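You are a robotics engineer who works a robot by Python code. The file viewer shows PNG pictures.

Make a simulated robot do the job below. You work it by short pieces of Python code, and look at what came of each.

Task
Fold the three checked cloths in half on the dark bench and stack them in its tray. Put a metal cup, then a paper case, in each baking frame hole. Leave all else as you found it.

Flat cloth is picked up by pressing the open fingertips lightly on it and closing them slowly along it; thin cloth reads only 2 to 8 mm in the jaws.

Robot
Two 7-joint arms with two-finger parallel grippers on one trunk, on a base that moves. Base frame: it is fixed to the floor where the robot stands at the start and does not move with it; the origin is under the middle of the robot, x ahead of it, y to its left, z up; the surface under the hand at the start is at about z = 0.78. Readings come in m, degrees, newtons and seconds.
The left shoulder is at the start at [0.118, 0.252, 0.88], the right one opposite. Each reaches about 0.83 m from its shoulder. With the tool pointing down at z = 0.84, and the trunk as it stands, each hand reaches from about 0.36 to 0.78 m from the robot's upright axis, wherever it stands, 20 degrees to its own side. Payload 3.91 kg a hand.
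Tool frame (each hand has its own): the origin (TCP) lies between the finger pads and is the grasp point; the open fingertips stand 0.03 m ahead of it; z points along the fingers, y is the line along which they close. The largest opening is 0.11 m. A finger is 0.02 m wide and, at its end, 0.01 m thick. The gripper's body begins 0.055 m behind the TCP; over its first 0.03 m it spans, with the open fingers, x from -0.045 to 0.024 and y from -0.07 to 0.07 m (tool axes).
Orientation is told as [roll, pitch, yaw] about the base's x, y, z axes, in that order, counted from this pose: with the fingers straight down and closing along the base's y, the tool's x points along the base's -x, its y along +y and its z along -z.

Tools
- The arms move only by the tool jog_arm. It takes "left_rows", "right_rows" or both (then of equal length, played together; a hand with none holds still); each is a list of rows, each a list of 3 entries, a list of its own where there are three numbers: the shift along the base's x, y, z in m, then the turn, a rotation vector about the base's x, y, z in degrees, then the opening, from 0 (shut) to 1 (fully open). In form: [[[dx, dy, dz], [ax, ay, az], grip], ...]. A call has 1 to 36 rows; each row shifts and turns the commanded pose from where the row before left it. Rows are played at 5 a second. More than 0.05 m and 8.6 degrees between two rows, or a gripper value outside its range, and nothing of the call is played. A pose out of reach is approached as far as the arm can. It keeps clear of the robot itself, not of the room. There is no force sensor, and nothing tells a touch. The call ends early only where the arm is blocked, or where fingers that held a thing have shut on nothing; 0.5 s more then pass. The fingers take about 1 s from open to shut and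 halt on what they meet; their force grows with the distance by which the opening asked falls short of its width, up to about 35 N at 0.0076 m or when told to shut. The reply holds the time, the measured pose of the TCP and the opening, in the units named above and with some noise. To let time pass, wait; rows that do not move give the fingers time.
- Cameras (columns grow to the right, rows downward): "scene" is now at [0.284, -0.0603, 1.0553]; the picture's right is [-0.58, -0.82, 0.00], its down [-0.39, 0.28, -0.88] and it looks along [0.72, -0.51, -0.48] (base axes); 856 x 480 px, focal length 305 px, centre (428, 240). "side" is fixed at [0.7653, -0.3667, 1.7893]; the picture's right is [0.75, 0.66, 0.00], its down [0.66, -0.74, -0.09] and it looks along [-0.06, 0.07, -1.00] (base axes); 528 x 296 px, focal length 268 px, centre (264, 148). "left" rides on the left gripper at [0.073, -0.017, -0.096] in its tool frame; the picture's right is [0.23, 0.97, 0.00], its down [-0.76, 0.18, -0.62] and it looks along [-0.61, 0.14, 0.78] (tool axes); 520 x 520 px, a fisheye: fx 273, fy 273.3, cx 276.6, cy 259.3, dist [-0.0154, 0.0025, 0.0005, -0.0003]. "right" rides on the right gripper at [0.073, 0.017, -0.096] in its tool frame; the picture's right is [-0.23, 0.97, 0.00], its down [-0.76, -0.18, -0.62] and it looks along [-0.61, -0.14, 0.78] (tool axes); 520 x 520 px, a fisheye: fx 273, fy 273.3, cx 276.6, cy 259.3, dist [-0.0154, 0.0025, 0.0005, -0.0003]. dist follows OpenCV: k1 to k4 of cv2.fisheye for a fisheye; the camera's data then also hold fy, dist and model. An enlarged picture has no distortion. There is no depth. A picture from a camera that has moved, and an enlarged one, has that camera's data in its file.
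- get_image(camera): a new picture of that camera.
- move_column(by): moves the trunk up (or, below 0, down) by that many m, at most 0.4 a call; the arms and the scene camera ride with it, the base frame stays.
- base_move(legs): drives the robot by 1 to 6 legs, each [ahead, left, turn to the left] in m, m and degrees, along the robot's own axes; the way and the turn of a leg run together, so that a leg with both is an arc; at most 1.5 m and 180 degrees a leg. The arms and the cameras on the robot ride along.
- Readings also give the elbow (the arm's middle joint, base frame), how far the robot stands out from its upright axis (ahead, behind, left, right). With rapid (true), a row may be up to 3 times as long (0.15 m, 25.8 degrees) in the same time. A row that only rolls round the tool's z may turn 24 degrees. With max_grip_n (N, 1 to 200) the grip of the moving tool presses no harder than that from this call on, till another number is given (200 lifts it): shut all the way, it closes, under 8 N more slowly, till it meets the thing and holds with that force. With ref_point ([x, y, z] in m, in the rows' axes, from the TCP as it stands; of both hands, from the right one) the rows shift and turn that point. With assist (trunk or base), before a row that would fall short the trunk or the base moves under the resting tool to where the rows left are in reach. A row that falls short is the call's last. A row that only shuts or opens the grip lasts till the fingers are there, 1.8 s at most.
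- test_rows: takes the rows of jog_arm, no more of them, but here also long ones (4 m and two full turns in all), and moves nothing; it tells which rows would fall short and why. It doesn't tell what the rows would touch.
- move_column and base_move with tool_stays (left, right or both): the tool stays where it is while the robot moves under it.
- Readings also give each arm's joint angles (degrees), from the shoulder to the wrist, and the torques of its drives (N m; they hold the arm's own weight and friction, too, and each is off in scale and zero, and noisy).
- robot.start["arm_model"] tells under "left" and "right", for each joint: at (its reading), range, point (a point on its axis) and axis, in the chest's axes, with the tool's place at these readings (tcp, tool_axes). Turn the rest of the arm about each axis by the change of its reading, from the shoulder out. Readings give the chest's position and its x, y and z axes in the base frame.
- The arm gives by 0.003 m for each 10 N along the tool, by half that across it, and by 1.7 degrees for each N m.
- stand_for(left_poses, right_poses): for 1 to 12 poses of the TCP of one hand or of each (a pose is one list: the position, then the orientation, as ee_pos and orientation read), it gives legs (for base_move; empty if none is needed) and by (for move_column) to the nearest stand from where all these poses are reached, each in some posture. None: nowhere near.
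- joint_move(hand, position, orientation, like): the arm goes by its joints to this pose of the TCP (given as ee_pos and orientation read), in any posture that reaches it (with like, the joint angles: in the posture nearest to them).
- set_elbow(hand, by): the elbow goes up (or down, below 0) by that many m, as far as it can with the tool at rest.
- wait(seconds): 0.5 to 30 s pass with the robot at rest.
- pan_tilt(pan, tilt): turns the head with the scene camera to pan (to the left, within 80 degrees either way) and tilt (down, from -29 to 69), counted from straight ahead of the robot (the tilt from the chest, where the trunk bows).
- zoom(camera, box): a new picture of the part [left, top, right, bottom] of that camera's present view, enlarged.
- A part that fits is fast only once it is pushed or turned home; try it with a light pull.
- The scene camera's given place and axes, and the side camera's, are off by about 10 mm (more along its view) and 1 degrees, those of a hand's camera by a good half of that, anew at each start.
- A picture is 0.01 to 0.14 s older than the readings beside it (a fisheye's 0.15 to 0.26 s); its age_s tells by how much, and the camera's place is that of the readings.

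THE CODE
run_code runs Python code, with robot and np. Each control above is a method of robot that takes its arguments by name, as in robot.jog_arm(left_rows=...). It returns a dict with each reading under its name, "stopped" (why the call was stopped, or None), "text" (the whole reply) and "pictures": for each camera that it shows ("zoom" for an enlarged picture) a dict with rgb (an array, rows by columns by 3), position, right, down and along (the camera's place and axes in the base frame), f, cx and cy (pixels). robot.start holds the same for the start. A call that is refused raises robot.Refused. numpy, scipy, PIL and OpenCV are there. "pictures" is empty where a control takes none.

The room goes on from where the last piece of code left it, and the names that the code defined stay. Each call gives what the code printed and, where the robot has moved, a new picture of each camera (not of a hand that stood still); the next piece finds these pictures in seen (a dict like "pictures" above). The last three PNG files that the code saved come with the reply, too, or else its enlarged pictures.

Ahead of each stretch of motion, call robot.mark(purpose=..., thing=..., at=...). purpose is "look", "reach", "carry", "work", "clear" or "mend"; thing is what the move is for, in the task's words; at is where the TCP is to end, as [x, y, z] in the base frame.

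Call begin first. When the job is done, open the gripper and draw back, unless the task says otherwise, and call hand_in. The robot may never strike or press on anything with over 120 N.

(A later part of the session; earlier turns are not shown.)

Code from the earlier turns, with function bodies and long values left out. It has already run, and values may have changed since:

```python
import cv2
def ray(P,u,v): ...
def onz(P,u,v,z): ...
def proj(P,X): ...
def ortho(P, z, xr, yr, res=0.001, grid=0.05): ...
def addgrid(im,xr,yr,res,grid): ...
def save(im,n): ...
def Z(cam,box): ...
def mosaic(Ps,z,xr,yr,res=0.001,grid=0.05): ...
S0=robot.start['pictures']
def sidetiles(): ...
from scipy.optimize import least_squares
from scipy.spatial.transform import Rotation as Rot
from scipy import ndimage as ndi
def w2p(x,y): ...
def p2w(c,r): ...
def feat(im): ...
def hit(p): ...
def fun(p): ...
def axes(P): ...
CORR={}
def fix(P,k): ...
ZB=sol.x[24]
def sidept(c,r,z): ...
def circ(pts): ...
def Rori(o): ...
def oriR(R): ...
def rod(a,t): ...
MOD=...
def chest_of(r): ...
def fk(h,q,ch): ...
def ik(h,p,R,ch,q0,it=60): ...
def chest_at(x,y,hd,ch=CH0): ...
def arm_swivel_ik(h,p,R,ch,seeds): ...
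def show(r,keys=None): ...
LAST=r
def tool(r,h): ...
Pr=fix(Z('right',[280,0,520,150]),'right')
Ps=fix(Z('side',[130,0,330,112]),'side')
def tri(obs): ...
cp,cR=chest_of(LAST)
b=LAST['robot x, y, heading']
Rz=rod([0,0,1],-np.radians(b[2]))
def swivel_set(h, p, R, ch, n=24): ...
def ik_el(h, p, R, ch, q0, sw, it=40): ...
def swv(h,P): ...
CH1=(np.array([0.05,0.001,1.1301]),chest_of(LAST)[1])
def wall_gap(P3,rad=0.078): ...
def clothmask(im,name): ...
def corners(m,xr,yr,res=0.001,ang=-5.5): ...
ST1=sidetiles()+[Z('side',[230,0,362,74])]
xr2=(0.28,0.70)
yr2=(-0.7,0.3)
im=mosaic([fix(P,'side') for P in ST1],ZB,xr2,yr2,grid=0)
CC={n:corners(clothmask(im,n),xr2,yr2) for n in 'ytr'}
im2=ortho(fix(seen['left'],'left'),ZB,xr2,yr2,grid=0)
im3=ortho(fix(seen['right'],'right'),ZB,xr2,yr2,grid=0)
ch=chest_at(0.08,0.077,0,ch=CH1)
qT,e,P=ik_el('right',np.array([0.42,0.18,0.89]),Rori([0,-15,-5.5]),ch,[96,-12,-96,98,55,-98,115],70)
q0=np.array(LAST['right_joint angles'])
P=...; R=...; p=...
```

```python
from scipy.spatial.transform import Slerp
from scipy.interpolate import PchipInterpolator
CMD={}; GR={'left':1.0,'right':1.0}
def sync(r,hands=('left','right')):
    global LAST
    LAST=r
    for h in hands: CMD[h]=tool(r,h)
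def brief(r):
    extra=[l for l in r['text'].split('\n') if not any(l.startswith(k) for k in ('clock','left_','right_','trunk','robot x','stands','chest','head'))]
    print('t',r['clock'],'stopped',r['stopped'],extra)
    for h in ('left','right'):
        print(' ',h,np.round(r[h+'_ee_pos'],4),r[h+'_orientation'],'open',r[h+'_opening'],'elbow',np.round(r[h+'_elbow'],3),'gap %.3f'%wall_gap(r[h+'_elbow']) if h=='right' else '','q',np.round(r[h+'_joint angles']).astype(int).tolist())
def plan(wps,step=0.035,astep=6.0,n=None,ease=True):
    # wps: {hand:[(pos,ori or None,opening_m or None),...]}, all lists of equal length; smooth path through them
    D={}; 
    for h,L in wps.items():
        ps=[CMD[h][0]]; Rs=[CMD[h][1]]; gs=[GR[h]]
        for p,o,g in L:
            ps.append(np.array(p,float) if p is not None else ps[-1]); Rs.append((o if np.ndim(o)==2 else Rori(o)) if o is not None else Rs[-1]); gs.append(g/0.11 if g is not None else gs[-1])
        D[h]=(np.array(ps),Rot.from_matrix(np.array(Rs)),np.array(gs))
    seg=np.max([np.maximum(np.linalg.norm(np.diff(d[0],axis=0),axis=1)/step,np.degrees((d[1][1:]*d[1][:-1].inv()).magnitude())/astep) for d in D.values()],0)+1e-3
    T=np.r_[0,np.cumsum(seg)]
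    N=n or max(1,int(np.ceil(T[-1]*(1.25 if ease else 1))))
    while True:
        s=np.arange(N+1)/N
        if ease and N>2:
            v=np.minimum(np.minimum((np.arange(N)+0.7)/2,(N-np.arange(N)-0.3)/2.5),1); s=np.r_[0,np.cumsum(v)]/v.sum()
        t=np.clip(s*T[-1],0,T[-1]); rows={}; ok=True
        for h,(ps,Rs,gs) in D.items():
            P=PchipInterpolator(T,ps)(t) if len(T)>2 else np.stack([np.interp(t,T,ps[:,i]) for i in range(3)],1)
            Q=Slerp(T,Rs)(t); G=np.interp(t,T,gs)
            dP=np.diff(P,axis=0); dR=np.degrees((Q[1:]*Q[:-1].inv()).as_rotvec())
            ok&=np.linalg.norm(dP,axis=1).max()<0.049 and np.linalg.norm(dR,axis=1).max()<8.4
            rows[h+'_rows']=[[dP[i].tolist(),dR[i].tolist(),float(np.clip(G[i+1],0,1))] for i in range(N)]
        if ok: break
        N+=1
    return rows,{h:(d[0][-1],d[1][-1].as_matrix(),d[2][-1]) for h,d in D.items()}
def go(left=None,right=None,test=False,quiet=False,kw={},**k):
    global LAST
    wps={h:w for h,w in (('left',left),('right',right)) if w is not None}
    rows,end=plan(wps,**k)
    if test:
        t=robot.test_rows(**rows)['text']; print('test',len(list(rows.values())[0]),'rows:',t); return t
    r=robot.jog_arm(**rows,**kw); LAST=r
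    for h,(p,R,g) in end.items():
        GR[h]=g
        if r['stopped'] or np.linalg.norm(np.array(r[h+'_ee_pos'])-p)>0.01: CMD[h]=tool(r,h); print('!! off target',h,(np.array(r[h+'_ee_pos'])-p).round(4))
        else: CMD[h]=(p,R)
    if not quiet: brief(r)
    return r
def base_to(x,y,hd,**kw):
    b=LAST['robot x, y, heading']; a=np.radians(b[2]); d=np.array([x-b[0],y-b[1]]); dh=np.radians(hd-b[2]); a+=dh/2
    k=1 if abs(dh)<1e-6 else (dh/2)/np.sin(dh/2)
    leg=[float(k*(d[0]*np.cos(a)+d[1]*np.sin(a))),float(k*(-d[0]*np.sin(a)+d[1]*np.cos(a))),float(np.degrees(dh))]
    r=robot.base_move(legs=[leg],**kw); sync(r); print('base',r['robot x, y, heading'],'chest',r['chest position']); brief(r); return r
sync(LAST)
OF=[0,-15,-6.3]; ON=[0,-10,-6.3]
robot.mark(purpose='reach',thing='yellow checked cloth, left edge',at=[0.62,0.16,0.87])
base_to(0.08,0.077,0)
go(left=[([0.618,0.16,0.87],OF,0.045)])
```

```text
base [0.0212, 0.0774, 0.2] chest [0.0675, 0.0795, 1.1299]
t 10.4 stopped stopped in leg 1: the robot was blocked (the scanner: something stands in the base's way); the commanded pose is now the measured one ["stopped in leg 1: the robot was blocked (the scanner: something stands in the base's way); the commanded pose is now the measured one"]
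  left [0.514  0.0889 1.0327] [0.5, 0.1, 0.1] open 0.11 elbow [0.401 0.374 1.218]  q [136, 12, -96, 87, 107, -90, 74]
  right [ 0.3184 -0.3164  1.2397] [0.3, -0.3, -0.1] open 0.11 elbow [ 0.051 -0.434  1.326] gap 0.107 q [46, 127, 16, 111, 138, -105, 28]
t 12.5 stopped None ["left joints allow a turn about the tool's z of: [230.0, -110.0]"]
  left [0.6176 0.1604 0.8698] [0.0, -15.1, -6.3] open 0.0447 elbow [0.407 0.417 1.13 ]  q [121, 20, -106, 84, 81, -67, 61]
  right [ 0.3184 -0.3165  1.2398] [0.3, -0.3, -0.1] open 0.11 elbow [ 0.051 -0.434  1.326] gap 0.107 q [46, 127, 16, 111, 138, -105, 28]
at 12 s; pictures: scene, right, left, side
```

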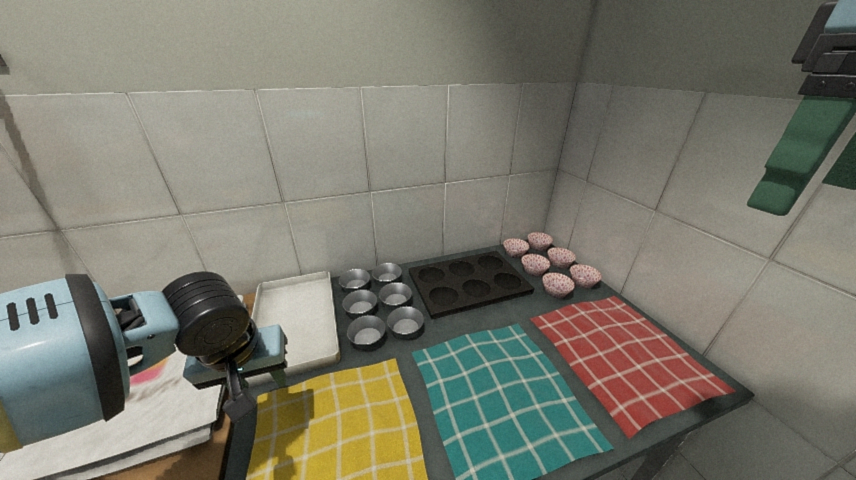

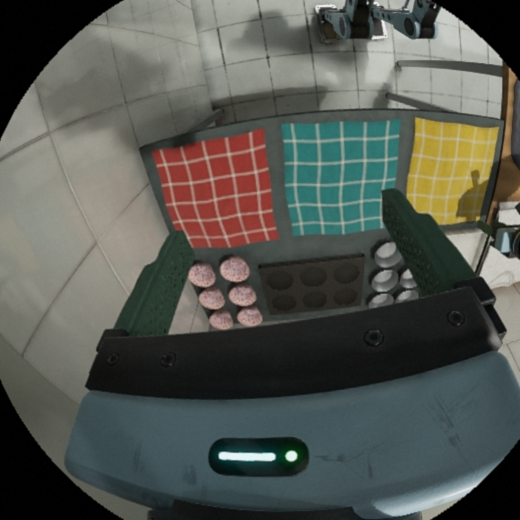

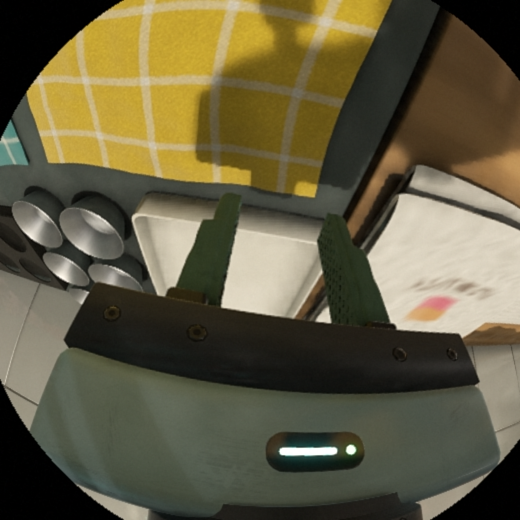

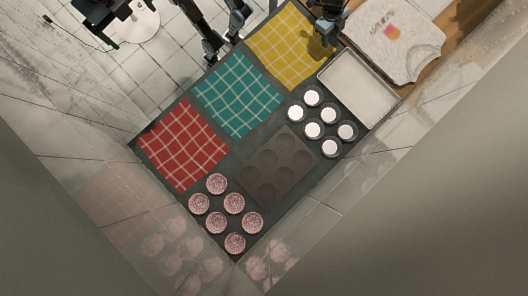

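```python
ch=chest_of(LAST)
for h,o,pts in (('left',OF,[(0.62,0.16),(0.598,-0.03),(0.596,-0.05)]),('right',ON,[(0.42,0.185),(0.398,-0.02)])):
    for xy in pts:
        for sw in (75,95):
            q,e,P=ik_el(h,np.array([*xy,0.812]),Rori(o),ch,[90,10,-80,80,60,-80,70],sw)
            print(h,xy,sw,q.round(0),'err %.4f'%e,'elbow',P[3].round(3),'sw %.0f'%swv(h,P))
print('left swivel now',swv('left',fk('left',LAST['left_joint angles'],ch)[2]))
pT=np.array([0.418,0.183,0.88])
qT,e,P=ik_el('right',pT,Rori(ON),ch,[96,-12,-96,98,55,-98,115],80); print(qT.round(1),e,P[3])
q0=np.array(LAST['right_joint angles'])
for s in np.linspace(0,1,11):
    p,R,P,A=fk('right',q0+(qT-q0)*s,ch); print(round(s,1),p.round(3),oriR(R).round(0),P[3].round(3),'gap %.3f %.3f'%(wall_gap(P[3]),wall_gap(p,0.07)))
```

```text
left (0.62, 0.16) 75 [ 97.  19. -80.  80.  58. -80.  54.] err 0.0000 elbow [0.388 0.414 1.009] sw 75
left (0.62, 0.16) 95 [ 110.   19. -100.   80.   71.  -68.   60.] err 0.0000 elbow [0.404 0.414 1.07 ] sw 95
left (0.598, -0.03) 75 [100. -11. -85.  53.  58. -78.  60.] err 0.0000 elbow [0.391 0.239 1.026] sw 75
left (0.598, -0.03) 95 [ 109.  -12. -102.   53.   75.  -70.   64.] err 0.0000 elbow [0.4   0.236 1.065] sw 95
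left (0.596, -0.05) 75 [101. -15. -86.  48.  59. -77.  59.] err 0.0000 elbow [0.384 0.215 1.03 ] sw 75
left (0.596, -0.05) 95 [ 109.  -16. -102.   48.   76.  -70.   62.] err 0.0000 elbow [0.392 0.213 1.064] sw 95
right (0.42, 0.185) 75 [ 97.  -4. -91.  93.  60. -93. 102.] err 0.0000 elbow [ 0.394 -0.12   1.003] sw 75
right (0.42, 0.185) 95 [ 111.   -6. -104.   93.   72.  -80.  108.] err 0.0000 elbow [ 0.41  -0.11   1.074] sw 95
right (0.398, -0.02) 75 [ 91.  32. -86. 126.  55. -96.  98.] err 0.0000 elbow [ 0.351 -0.324  0.986] sw 75
right (0.398, -0.02) 95 [ 111.   30. -107.  126.   63.  -80.  107.] err 0.0000 elbow [ 0.384 -0.315  1.074] sw 95
left swivel now 103.82742426052651
[106.4  -3.6 -88.6  96.6  68.9 -96.2 105.3] 1.0111919776438547e-10 [ 0.40882958 -0.1208724   1.05438284]
0.0 [ 0.318 -0.316  1.24 ] [ 0. -0. -0.] [ 0.051 -0.434  1.326] gap 0.107 0.253
0.1 [ 0.338 -0.364  1.189] [ 10.   0. -11.] [ 0.059 -0.476  1.258] gap 0.066 0.207
0.2 [ 0.366 -0.382  1.123] [ 17.   5. -19.] [ 0.083 -0.5    1.187] gap 0.043 0.191
0.3 [ 0.401 -0.366  1.055] [ 21.  11. -24.] [ 0.122 -0.505  1.121] gap 0.042 0.209
0.4 [ 0.438 -0.318  0.994] [ 22.  17. -25.] [ 0.173 -0.49   1.064] gap 0.060 0.260
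0.5 [ 0.469 -0.244  0.947] [ 21.  21. -25.] [ 0.231 -0.456  1.022] gap 0.098 0.336
0.6 [ 0.488 -0.154  0.916] [ 17.  22. -23.] [ 0.289 -0.407  0.998] gap 0.152 0.428
0.7 [ 0.491 -0.058  0.899] [ 13.  19. -20.] [ 0.341 -0.345  0.992] gap 0.218 0.524
0.8 [0.478 0.034 0.89 ] [  8.  13. -16.] [ 0.381 -0.273  1.003] gap 0.293 0.615
0.9 [0.451 0.116 0.885] [  3.   3. -12.] [ 0.405 -0.197  1.025] gap 0.370 0.695
1.0 [0.418 0.183 0.88 ] [ -0. -10.  -6.] [ 0.409 -0.121  1.054] gap 0.447 0.760
at 12 s; pictures: none, as the robot has not moved
```

```python
robot.mark(purpose='reach',thing='yellow checked cloth, near left corner',at=pT.tolist())
r=robot.joint_move(hand='right',position=pT.tolist(),orientation=ON,like=qT.round(1).tolist()); sync(r,('right',)); brief(r)
r=robot.pan_tilt(pan=0,tilt=50); LAST=r; brief(r); print(r['head pan, tilt'])
```

```text
Traceback (most recent call last):
  File "code16", line 3, in <module>
    r=robot.joint_move(hand='right',position=pT.tolist(),orientation=ON,like=qT.round(1).tolist()); sync(r,('right',)); brief(r)
Refused: it found no way there; nothing moved
at 12 s; pictures: scene, side
```

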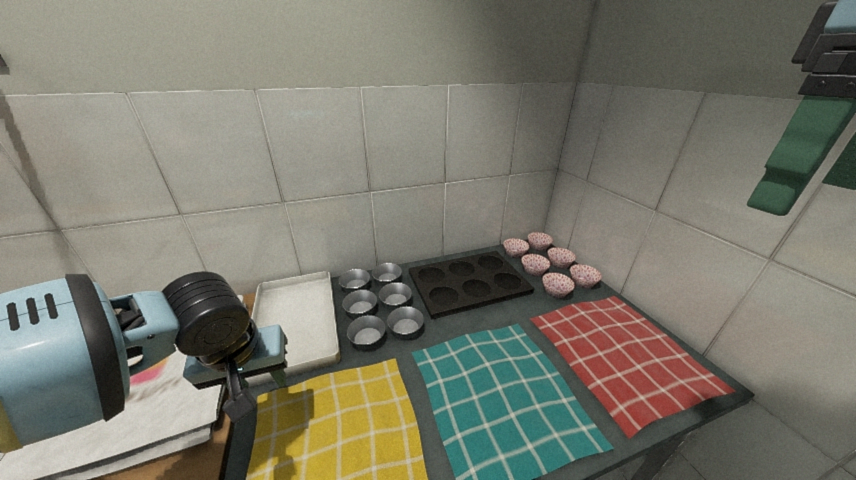

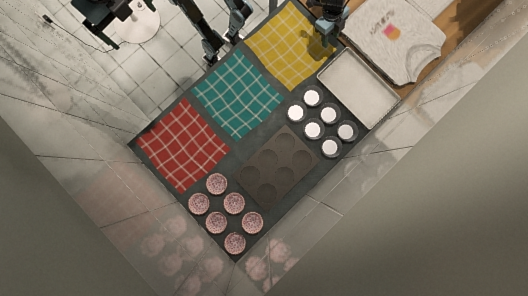

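```python
W=[]
for s in (0.2,0.4,0.6,0.8):
    p,R,P,A=fk('right',q0+(qT-q0)*s,ch); W.append((p,R,0.11-0.065*s))
W.append((pT,ON,0.045))
go(right=W,test=True,step=0.045,astep=8)
go(right=[([0.38,-0.36,1.05],[0,-3,-3],0.08),([0.45,-0.2,0.93],[0,-6,-5],0.06),(pT,ON,0.045)],test=True,step=0.045,astep=8)
go(right=[([0.40,-0.33,0.95],[0,-3,-3],0.08),([0.45,-0.1,0.90],[0,-6,-5],0.06),(pT,ON,0.045)],test=True,step=0.045,astep=8)
```

```text
test 24 rows: right hand would fall short: row 18, 19, 20, 21, 22, 23, 24 (row 18: joint 1, 2 at its end (1 is at the shoulder); short by 0.014 m and 1.0 degrees; another posture of the arm reaches the last pose; with assist the robot looks for a place from which the rows are in reach)
test 23 rows: right hand would fall short: row 17, 18, 19, 20, 21, 22, 23 (row 17: joint 1, 2 at its end (1 is at the shoulder); short by 0.01 m and 0.0 degrees; another posture of the arm reaches the last pose; with assist the robot looks for a place from which the rows are in reach)
test 24 rows: right hand would fall short: row 18, 19, 20, 21, 22, 23, 24 (row 18: joint 1, 2 at its end (1 is at the shoulder); short by 0.025 m and 0.0 degrees; another posture of the arm reaches the last pose; with assist the robot looks for a place from which the rows are in reach)
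at 12 s; pictures: scene, side
```

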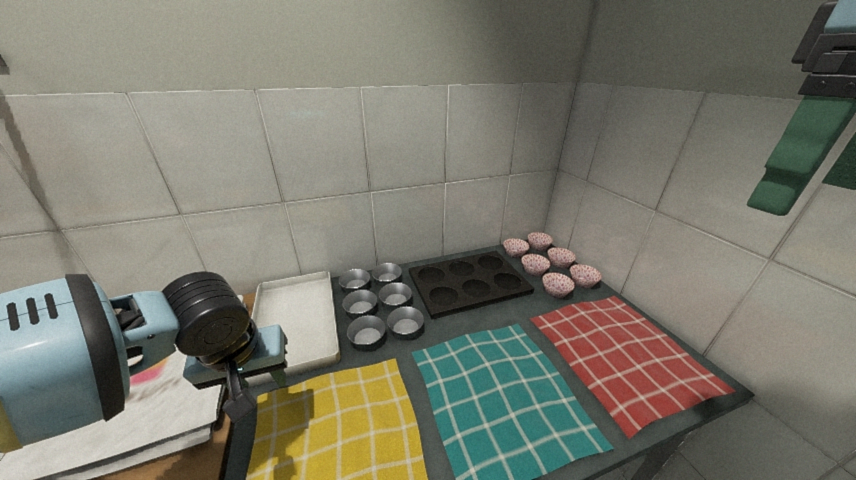

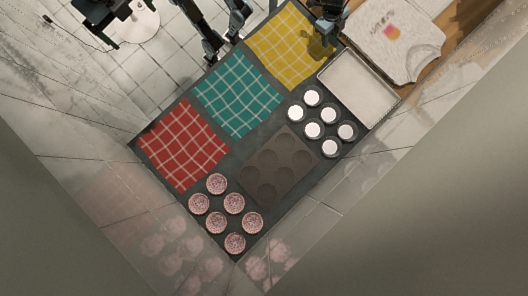

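```python
pM=np.array([0.46,-0.10,0.91]); oM=[0,0,-6.3]
qM,e,P=ik_el('right',pM,Rori(oM),ch,[96,30,-90,110,60,-90,90],80); print(qM.round(1),e,P[3])
pa=np.array(LAST['right_ee_pos']); dl=(pM-pa)/np.linalg.norm(pM-pa); worst=0; gap=1
for s in np.linspace(0,1,21):
    p,R,P,A=fk('right',q0+(qM-q0)*s,ch); d=p-pa; worst=max(worst,np.linalg.norm(d-dl*(d@dl))); gap=min(gap,wall_gap(P[3]))
print('bow',worst,'gap',gap)
robot.mark(purpose='reach',thing='yellow checked cloth, near left corner',at=pT.tolist())
r=robot.joint_move(hand='right',position=pM.tolist(),orientation=oM,like=qM.round(1).tolist()); sync(r,('right',)); brief(r)
if r['stopped'] is None:
    t=go(right=[(pT,ON,0.045)],test=True)
    if 'short' not in t:
        go(right=[(pT,ON,0.045)])
        r=robot.pan_tilt(pan=0,tilt=50); LAST=r; print(r['head pan, tilt'])
```

```text
[104.2  44.  -77.1 117.9  82.5 -97.3  78.7] 1.2606405820616394e-12 [ 0.33959488 -0.38197801  1.06460712]
bow 0.1424740262781413 gap 0.0393839601885736
t 16.2 stopped None []
  left [0.6174 0.16   0.8701] [0.0, -15.1, -6.3] open 0.0447 elbow [0.407 0.417 1.13 ]  q [122, 20, -106, 84, 81, -67, 61]
  right [ 0.4602 -0.0998  0.9101] [-0.1, 0.2, -6.1] open 0.11 elbow [ 0.34  -0.382  1.066] gap 0.181 q [105, 44, -78, 118, 83, -97, 79]
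test 11 rows: every row is in reach
t 19.1 stopped None ["right joints allow a turn about the tool's z of: [70.0, -280.0]"]
  left [0.6174 0.1599 0.8701] [0.0, -15.1, -6.3] open 0.0447 elbow [0.407 0.417 1.13 ]  q [121, 20, -106, 84, 81, -67, 61]
  right [0.4177 0.1826 0.8796] [0.2, -10.0, -6.6] open 0.0443 elbow [ 0.406 -0.121  1.044] gap 0.447 q [104, -4, -87, 97, 67, -98, 105]
[-0.1, 50.0]
at 20 s; pictures: scene, right, side
```

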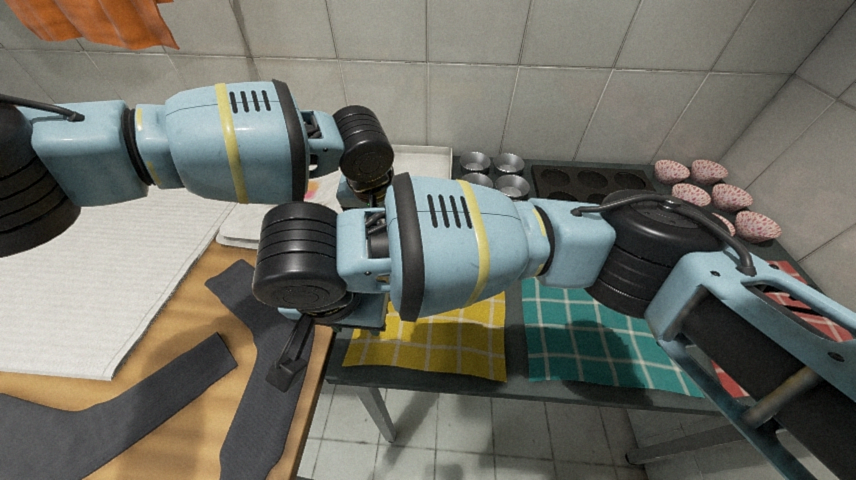

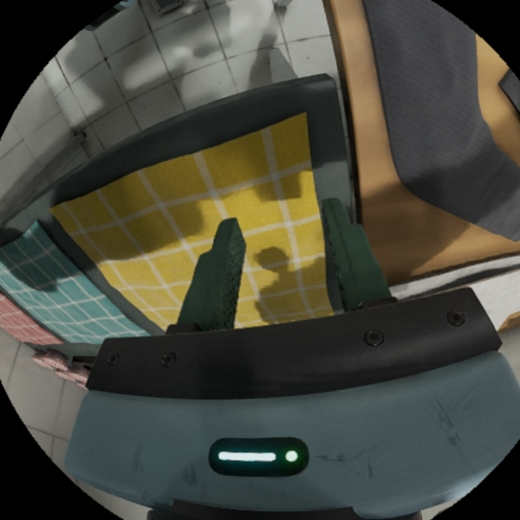

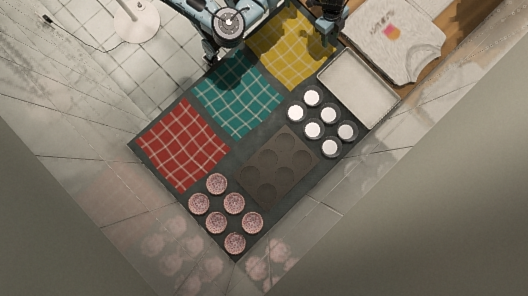

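```python
def virt(P,target_uv,f=900,size=420):
    # pinhole view from a fisheye picture, aimed at a pixel
    a=ray(P,*target_uv); r=P['right']-a*(P['right']@a); r/=np.linalg.norm(r); d=np.cross(a,r)
    u,v=np.meshgrid(np.arange(size),np.arange(size)); D=((u-size/2)/f)[...,None]*r+((v-size/2)/f)[...,None]*d+a
    uv=proj(P,P['position']+D).astype(np.float32)
    return dict(position=P['position'],right=r,down=d,along=a,f=f,cx=size/2,cy=size/2,rgb=cv2.remap(np.ascontiguousarray(P['rgb']),uv[...,0],uv[...,1],cv2.INTER_CUBIC))
HL=robot.get_image(camera='left')['pictures']['left']; HR=robot.get_image(camera='right')['pictures']['right']
def crop(P,c,s=30,k=8):
    im=P['rgb'][c[1]-s:c[1]+s,c[0]-s:c[0]+s]; im=cv2.resize(im,None,fx=k,fy=k,interpolation=cv2.INTER_CUBIC)
    return (255*(im/255.)**0.65).astype(np.uint8)
save(np.vstack([np.hstack([crop(S0['left'],(170,200)),crop(S0['left'],(385,240))]),np.hstack([crop(HL,(230,210)),crop(HL,(335,230))])]),'a.png')
save(np.vstack([np.hstack([crop(S0['right'],(178,245)),crop(S0['right'],(395,205))]),np.hstack([crop(HR,(228,235)),crop(HR,(333,215))])]),'b.png')
ZL=Z('left',[190,150,370,330]); ZR=Z('right',[190,150,370,330])
save(np.hstack([ZL['rgb'],ZR['rgb']]),'c.png')
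```

```text
at 20 s; pictures: a.png, b.png, c.png
```

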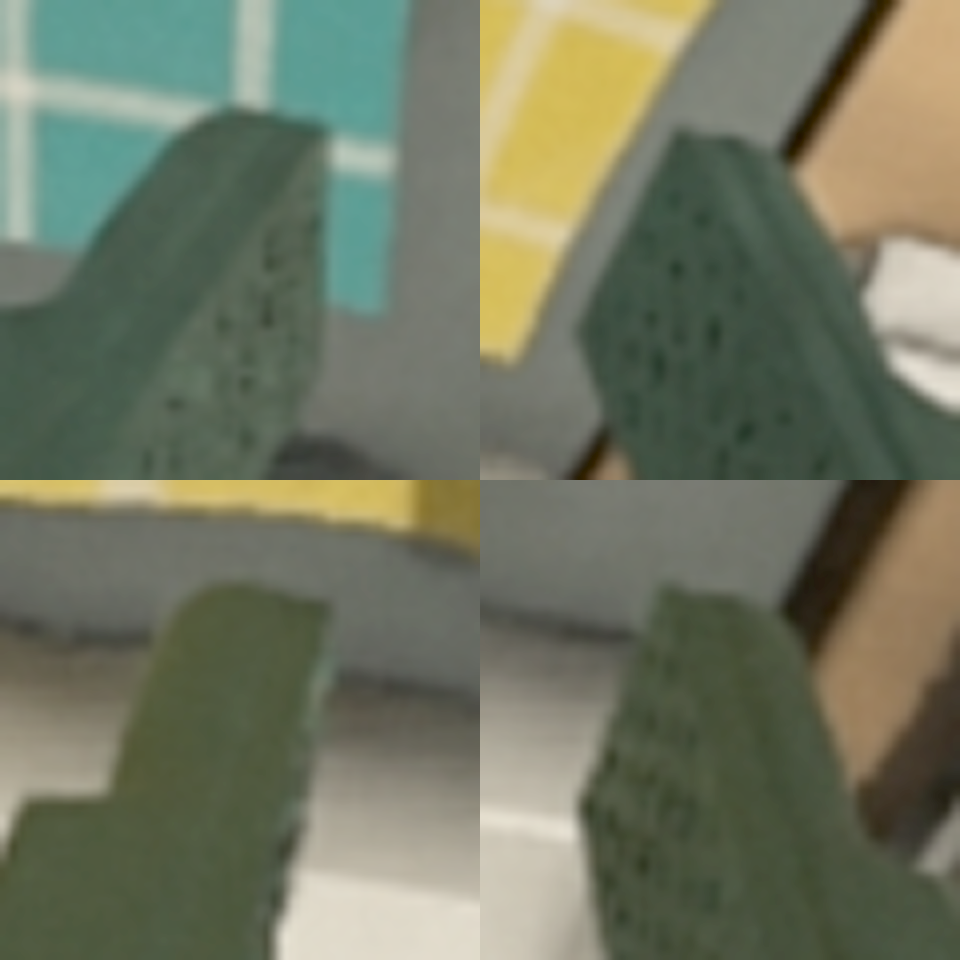

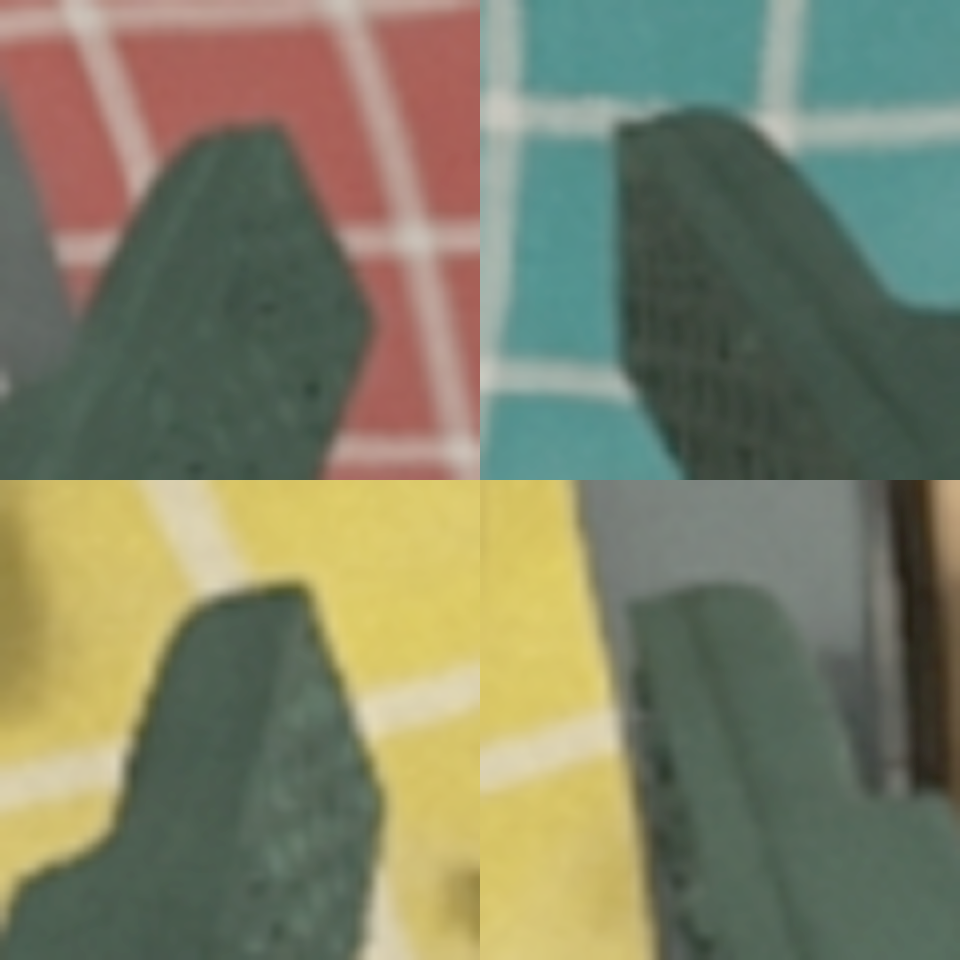

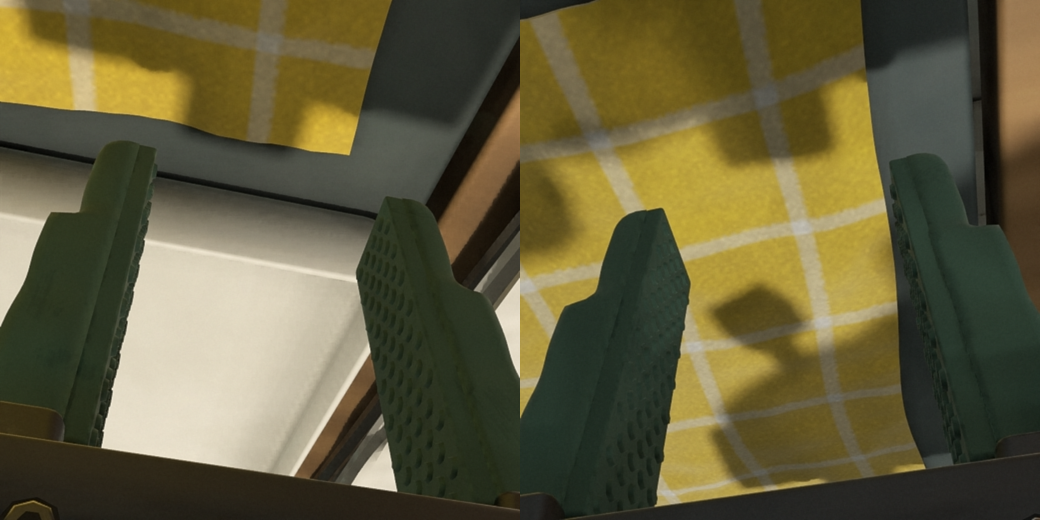

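```python
TIP={'left':[((180.8,185.4),1,-.055),((180.1,215.2),-1,-.055),((379.0,225.8),1,.055),((366.8,250.8),-1,.055),((241.2,195.0),1,-.02235),((327.3,212.7),1,.02235),((316.8,239.6),-1,.02235)],
     'right':[((182.6,229.8),1,-.055),((194.6,254.8),-1,-.055),((381.6,190.3),1,.055),((382.1,220.2),-1,.055),((235.8,217.3),1,-.02215),((245.9,244.8),-1,-.02215),((321.1,199.8),1,.02215)]}
def moved(P,dp,dr):
    A=axes(P); Q=dict(P); B=Rot.from_rotvec(A@dr).as_matrix()@A; Q['position']=P['position']+A@dp; Q['right'],Q['down'],Q['along']=B.T; return Q
for h in TIP:
    p,R=tool(robot.start,h); P=S0[h]
    def f(x):
        Q=moved(P,x[:3],x[3:6]); r=[]
        for uv,s,y in TIP[h]: r+=list((proj(Q,p+R@np.array([s*x[6],y+np.sign(y)*x[7],0.03]))-uv)/0.4)
        return np.r_[r,x[:3]/0.004,(x[3:6]-CORR[h][1])/np.radians(0.3),(x[6]-0.01)/0.002,x[7]/0.0007]
    s=least_squares(f,np.r_[np.zeros(6),0.01,0],x_scale=0.001); print(h,(s.x[:3]*1000).round(1),np.degrees(s.x[3:6]).round(2),s.x[6:].round(4),'res',np.abs(s.fun[:14]).max()*0.4,'old',(CORR[h][0]*1000).round(1),np.degrees(CORR[h][1]).round(2))
    CORR[h]=(s.x[:3],s.x[3:6])
MX=(0.28,0.99); MY=(-0.7,0.3)
MAP=mosaic([fix(P,'side') for P in ST1],ZB,MX,MY,grid=0)
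def crossings(im,names,xr_,yr_):
    f=feat(im); resp=ndi.gaussian_filter(np.minimum(ndi.uniform_filter(f,(25,3)),ndi.uniform_filter(f,(3,25))),1.5)
    m=np.zeros(f.shape,bool)
    for n in names: m|=ndi.binary_erosion(clothmask(im,n),np.ones((21,21)))
    mx=(resp==ndi.maximum_filter(resp,35))&(resp>0.03)&m
    return [(c,r) for r,c in zip(*np.nonzero(mx))],f
def locate(P,MAP,names,z=None,rad=10):
    z=ZB if z is None else z
    pts,fm=crossings(MAP,names,MX,MY); Q=P
    for it in range(2):
        fo=feat(ortho(Q,z,MX,MY,grid=0)); X=[]; U=[]
        for c,r in pts:
            if min(c,r)<30: continue
            T=fm[r-14:r+15,c-14:c+15]; Wn=fo[r-14-rad:r+15+rad,c-14-rad:c+15+rad]
            m=cv2.matchTemplate(Wn,T,cv2.TM_CCOEFF_NORMED); _,v,_,(a,b)=cv2.minMaxLoc(m)
            if v>0.8 and 0<a<2*rad and 0<b<2*rad:
                da=0.5*(m[b,a-1]-m[b,a+1])/(m[b,a-1]-2*m[b,a]+m[b,a+1]); db=0.5*(m[b-1,a]-m[b+1,a])/(m[b-1,a]-2*m[b,a]+m[b+1,a])
                X.append([MX[1]-r*.001,MY[1]-c*.001,z]); U.append(proj(Q,[MX[1]-(r+b+db-rad)*.001,MY[1]-(c+a+da-rad)*.001,z]))
        X=np.array(X); U=np.array(U); w=np.ones(len(X))
        for k in range(3):
            def f(x): return np.r_[((proj(moved(P,x[:3],x[3:]),X)-U)*w[:,None]).ravel()/0.7,x[:3]/0.005,x[3:]/np.radians(0.5)]
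            s=least_squares(f,np.zeros(6),x_scale=0.001); Q=moved(P,s.x[:3],s.x[3:]); e=np.linalg.norm(proj(Q,X)-U,axis=1); w=1/np.sqrt(1+(e/1.0)**2)
    return Q,len(X),np.median(e)
def true_offset(P,Q,p):
    # where the point p, fixed to camera P, is when the camera is at Q
    return Q['position']+axes(Q)@axes(P).T@(p-P['position'])-p
for h,H in (('left',HL),('right',HR)):
    P=fix(H,h); Q,n,e=locate(P,MAP,'y'); p,R=tool(LAST,h)
    print(h,n,round(e,2),'tip offset mm',(true_offset(P,Q,p+0.03*R[:,2])*1000).round(1),'rot',np.degrees(Rot.from_matrix(axes(Q)@axes(P).T).as_rotvec()).round(2))
print(LAST['left_joint torques'],LAST['right_joint torques'])
```

```text
left [ 0.1  0.8 -1.7] [-0.33 -0.63  0.17] [0.0092 0.0009] res 0.5245967829032452 old [ 0.6  0.7 -3.6] [-0.24 -0.61 -0.13]
right [-0.5  0.4 -0.8] [ 0.27 -0.37 -0.37] [0.0093 0.0008] res 0.36293179666773767 old [-0.2 -0.5  1.7] [ 0.25 -0.31 -0.74]
left 10 0.62 tip offset mm [-2.  -0.6  2.1] rot [-0.14  0.17  0.55]
right 16 0.64 tip offset mm [-4.   1.3 -2.3] rot [-0.01 -0.4   0.35]
[20.47, -1.82, 8.53, -0.6, -0.36, 0.27, 0.01] [16.1, -2.42, 7.91, 1.94, -0.14, 0.03, -0.09]
at 20 s; pictures: none, as the robot has not moved
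```

```python
OFFS={'left':np.array([-.002,-.0006,.0021]),'right':np.array([-.004,.0013,-.0023])}
def edge_y(m,x,side,xr_=MX,yr_=MY):
    c=np.nonzero(m[int(round((xr_[1]-x)/.001))])[0]; return yr_[1]-(c.min() if side=='L' else c.max())*.001
my=clothmask(MAP,'y')
QR,_,_=locate(fix(HR,'right'),MAP,'y'); mr=clothmask(ortho(QR,ZB,MX,MY,grid=0),'y')
print([ (x,edge_y(my,x,'L').round(4),edge_y(my,x,'R').round(4),edge_y(mr,x,'L').round(4)) for x in (0.62,0.596,0.52,0.424,0.40)])
def tcp_for(h,x,y,dz,o):
    # TCP (told) that puts the middle of the fingertips at x,y and their lowest corner dz over the cloth
    R=Rori(o); p=np.array([x,y,ZB+dz])-0.03*R[:,2]; p[2]+=0.0093*abs(R[2,0]); return p-OFFS[h]
yF=edge_y(my,0.622,'L')-0.006-0.0225; yN=edge_y(mr,0.426,'L')-0.006-0.0225
pF=tcp_for('left',0.620,yF,0.004,OF); pN=tcp_for('right',0.424,yN,0.004,ON); print(pF,pN)
robot.mark(purpose='reach',thing='yellow checked cloth, left edge',at=pF.tolist())
r=go(left=[(pF,OF,None)],right=[(pN,ON,None)],step=0.015)
print(r['left_joint torques'],r['right_joint torques'])
HL=robot.get_image(camera='left')['pictures']['left']; HR=robot.get_image(camera='right')['pictures']['right']
for h,H in (('left',HL),('right',HR)):
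    P=fix(H,h); Q,n,e=locate(P,MAP,'y'); p,R=tool(LAST,h)
    print(h,n,round(e,2),'tip offset mm',(true_offset(P,Q,p+0.03*R[:,2])*1000).round(1))
def hands(box=[180,130,380,330],n='hands.png'):
    save(np.hstack([Z('left',box)['rgb'],Z('right',box)['rgb']]),n)
hands()
```

```text
[(0.62, np.float64(0.183), np.float64(-0.064), np.float64(0.15)), (0.596, np.float64(0.184), np.float64(-0.061), np.float64(0.183)), (0.52, np.float64(0.196), np.float64(-0.059), np.float64(0.194)), (0.424, np.float64(0.207), np.float64(-0.042), np.float64(0.206)), (0.4, np.float64(0.212), np.float64(-0.038), np.float64(0.212))]
[0.61428232 0.15595204 0.81585927] [0.42282201 0.17677165 0.82003364]
t 22.0 stopped None ["left joints allow a turn about the tool's z of: [230.0, -110.0]", "right joints allow a turn about the tool's z of: [90.0, -280.0]"]
  left [0.6142 0.1552 0.8163] [0.0, -15.1, -6.3] open 0.0447 elbow [0.41  0.407 1.103]  q [117, 18, -110, 82, 78, -63, 63]
  right [0.4222 0.1766 0.8199] [0.2, -10.0, -6.7] open 0.0443 elbow [ 0.4   -0.128  1.016] gap 0.439 q [100, -2, -92, 94, 62, -92, 104]
[20.09, -1.39, 8.19, -1.03, -0.44, 0.19, 0.01] [15.86, -2.4, 7.69, 2.52, -0.19, 0.1, -0.09]
left 9 0.87 tip offset mm [-1.3 -0.4  2.8]
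right 8 1.22 tip offset mm [-4.1  0.9 -2.7]
at 22 s; pictures: scene, right, left, side, hands.png
```

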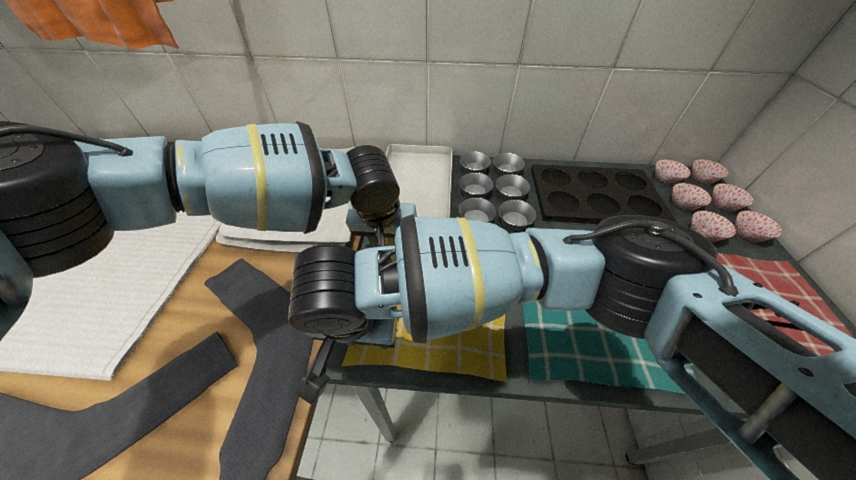

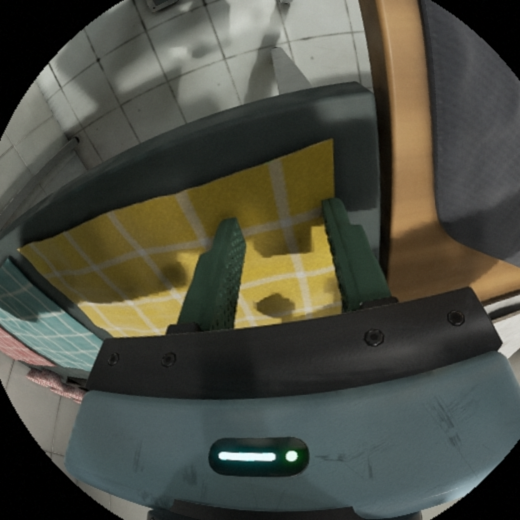

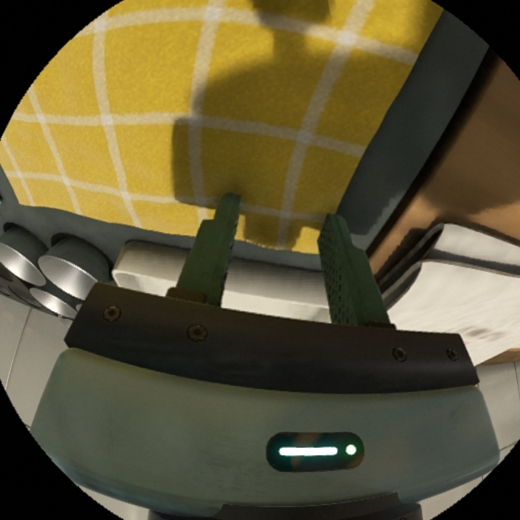

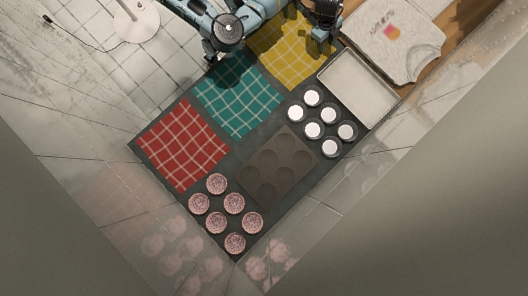

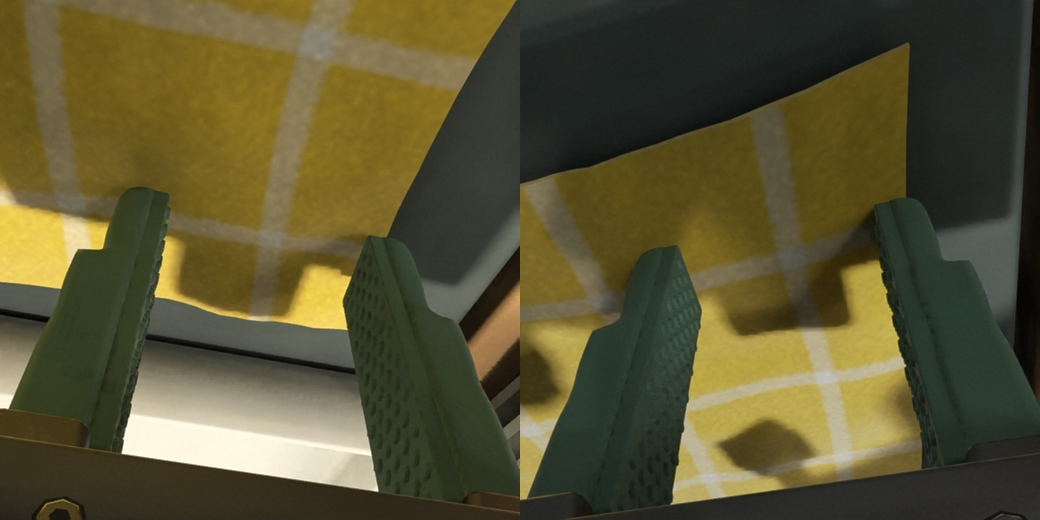

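```python
def force(r,r0,h):
    p,R,P,A=fk(h,r[h+'_joint angles'],chest_of(r)); J=np.cross(A,p+0.03*R[:,2]-P)
    d=np.array(r[h+'_joint torques'])-np.array(r0[h+'_joint torques']); w=np.array([1,1,1.5,1.5,6,6,6])
    return -np.linalg.lstsq(J*w[:,None],d*w,rcond=None)[0]
r0=LAST
pF2=pF+[0,0.0005,-0.0065]; pN2=pN+[0,0,-0.0053]
robot.mark(purpose='work',thing='yellow checked cloth: pinch its left edge',at=pF2.tolist())
r=go(left=[(pF2,OF,None)],right=[(pN2,ON,None)],n=2)
for h,p in (('left',pF2),('right',pN2)): print(h,'lag mm',((np.array(r[h+'_ee_pos'])-p)*1000).round(1),'F',force(r,r0,h).round(1),r[h+'_joint torques'])
hands()
```

```text
t 22.7 stopped None ["left joints allow a turn about the tool's z of: [230.0, -110.0]", "right joints allow a turn about the tool's z of: [90.0, -280.0]"]
  left [0.6137 0.156  0.8104] [0.0, -15.1, -6.4] open 0.0447 elbow [0.41  0.407 1.099]  q [116, 18, -110, 81, 77, -62, 63]
  right [0.4228 0.1763 0.8155] [0.2, -10.0, -6.7] open 0.0443 elbow [ 0.399 -0.129  1.014] gap 0.438 q [100, -2, -92, 94, 62, -92, 104]
left lag mm [-0.6 -0.5  1. ] F [ 0.6 -0.1  1. ] [19.17, -1.64, 7.88, -1.02, -0.29, 0.08, -0.01]
right lag mm [-0.  -0.5  0.8] F [0.7 0.4 0.9] [15.45, -2.77, 7.15, 2.5, -0.01, 0.03, -0.09]
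at 23 s; pictures: scene, right, left, side, hands.png
```

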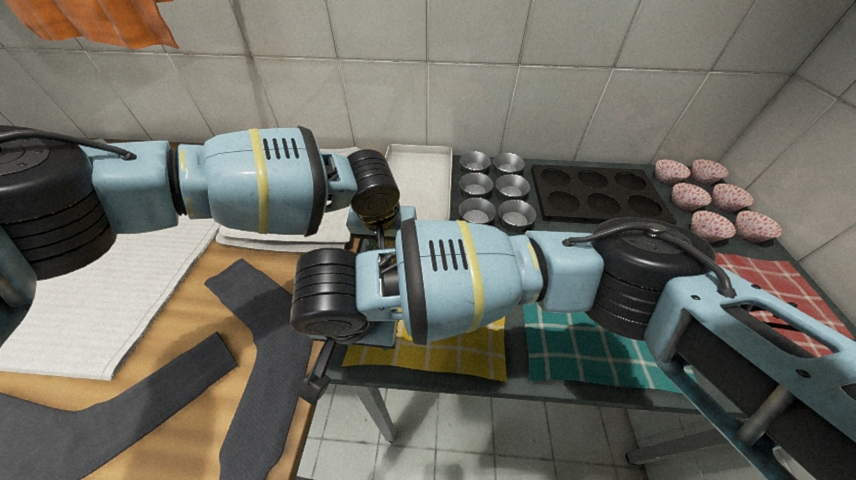

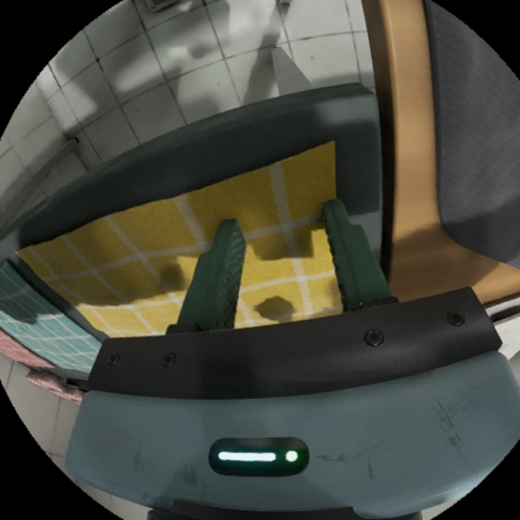

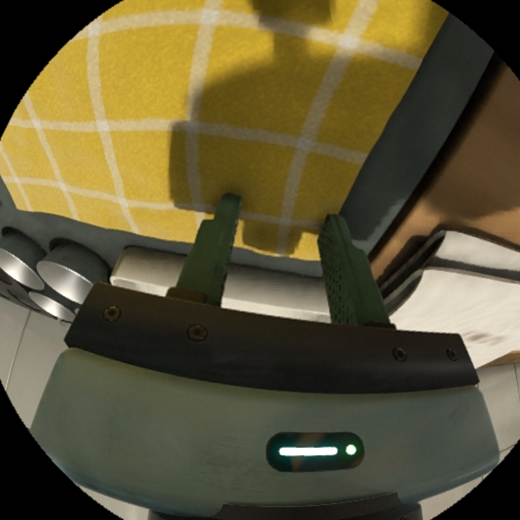

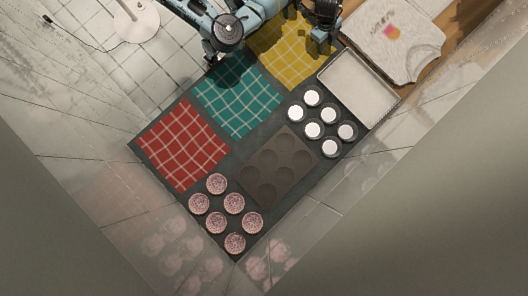

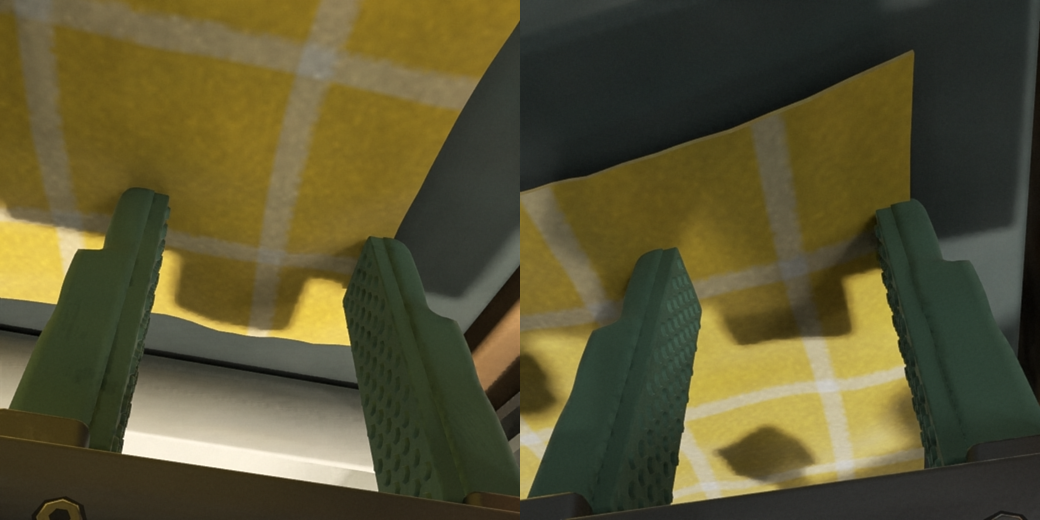

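```python
def offs(names='y',M=None):
    out={}
    for h in ('left','right'):
        P=fix(robot.get_image(camera=h)['pictures'][h],h)
        try:
            Q,n,e=locate(P,MAP if M is None else M,names); p,R=tool(LAST,h); out[h]=true_offset(P,Q,p+0.03*R[:,2])
            print(h,n,round(e,2),'tip offset mm',(out[h]*1000).round(1))
        except Exception as ex: print(h,'no fix',ex)
    return out
offs()
def pinch(dz=-0.001,ops=(0.045,0.039,0.033,0.027,0.021,0.015,0.008,0.0,0.0),hs=('left','right'),**kw):
    global LAST
    rows=[[[0,0,dz if i==0 else 0],[0,0,0],o/0.11] for i,o in enumerate(ops)]
    r=robot.jog_arm(**{h+'_rows':rows for h in hs},**kw); LAST=r
    for h in hs: CMD[h]=(CMD[h][0]+[0,0,dz],CMD[h][1]); GR[h]=ops[-1]/0.11
    brief(r); return r
r=pinch()
for h in ('left','right'): print(h,'F',force(r,r0,h).round(1))
hands()
```

```text
left 8 0.96 tip offset mm [-1.9 -1.1  3.5]
right 6 0.9 tip offset mm [-4.   1.4 -1.9]
t 31.2 stopped None ["left joints allow a turn about the tool's z of: [230.0, -110.0]", "right joints allow a turn about the tool's z of: [90.0, -280.0]"]
  left [0.614  0.1569 0.8103] [0.4, -15.0, -6.5] open 0.0 elbow [0.41  0.406 1.099]  q [116, 18, -110, 81, 77, -63, 63]
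  right [0.4224 0.1762 0.8156] [0.3, -10.4, -6.8] open 0.0023 elbow [ 0.399 -0.129  1.013] gap 0.438 q [100, -2, -93, 94, 61, -92, 104]
left F [1.1 2.8 3.1]
right F [ 0.9 -0.4  4.7]
at 31 s; pictures: scene, right, left, side, hands.png
```

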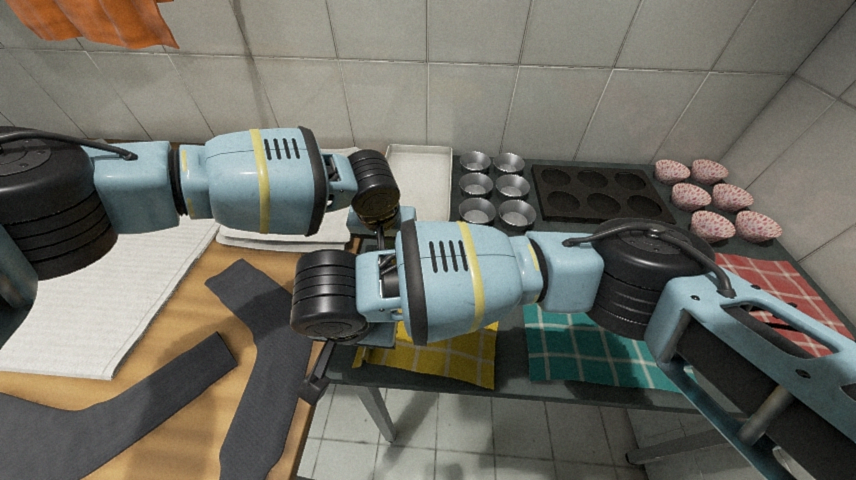

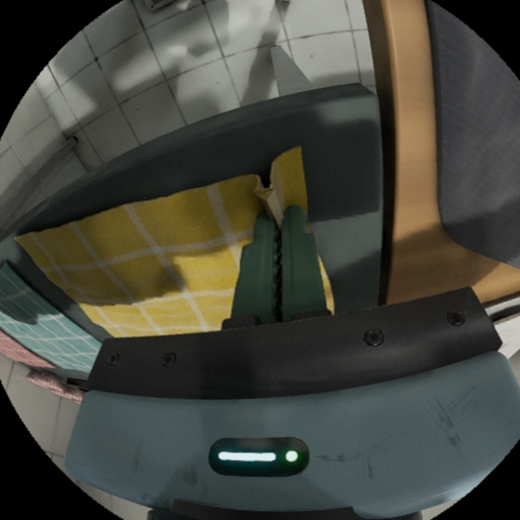

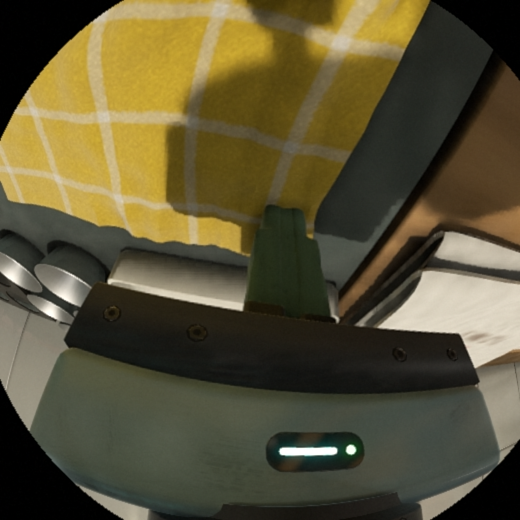

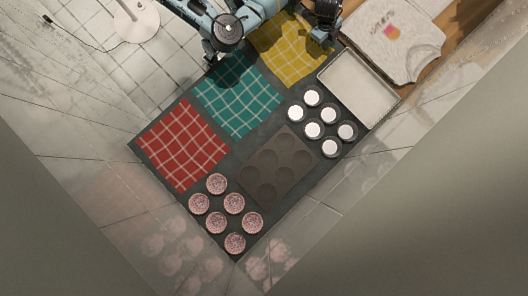

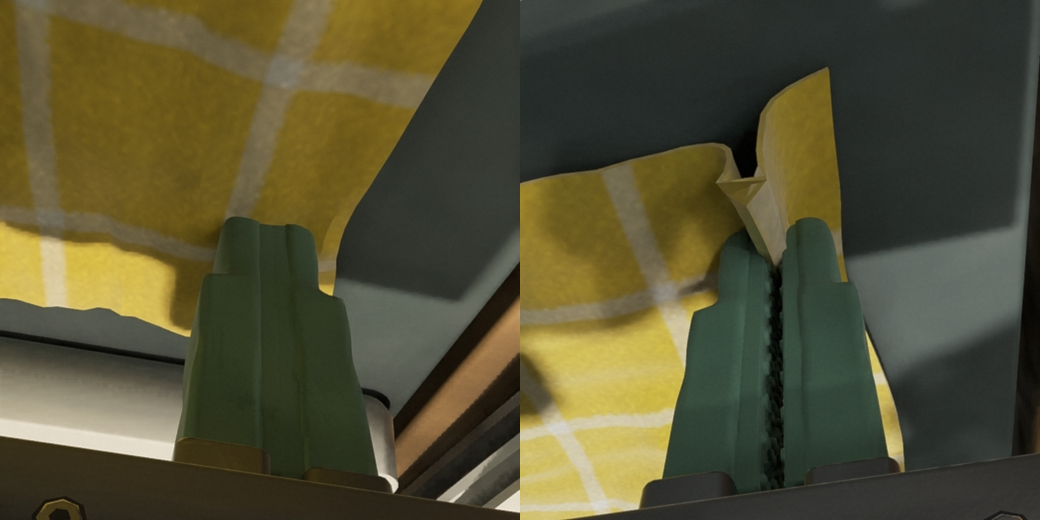

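```python
def sidemap(xr_,yr_,z=None,res=0.0005,grid=0.05):
    z=ZB if z is None else z
    c=proj(S0['side'],np.array([[x,y,z] for x in xr_ for y in yr_])); lo=np.clip(c.min(0)-3,0,None); hi=np.minimum(c.max(0)+3,[528,296])
    Ps=[]
    for l in np.arange(lo[0],hi[0]-10,120):
        for t in np.arange(lo[1],hi[1]-6,64):
            l2=min(l,528-132); t2=min(t,296-74); Ps.append(fix(Z('side',[int(l2),int(t2),int(l2)+132,int(t2)+74]),'side'))
    return mosaic(Ps,z,xr_,yr_,res=res,grid=grid)
bx=(0.33,0.70); by=(-0.1,0.27)
a=sidemap(bx,by)
b=ortho(fix(robot.get_image(camera='left')['pictures']['left'],'left'),ZB,bx,by,res=0.0005)
c=ortho(fix(robot.get_image(camera='right')['pictures']['right'],'right'),ZB,bx,by,res=0.0005)
save(a,'a.png'); save(np.hstack([b,c]),'b.png')
```

```text
at 31 s; pictures: a.png, b.png
```

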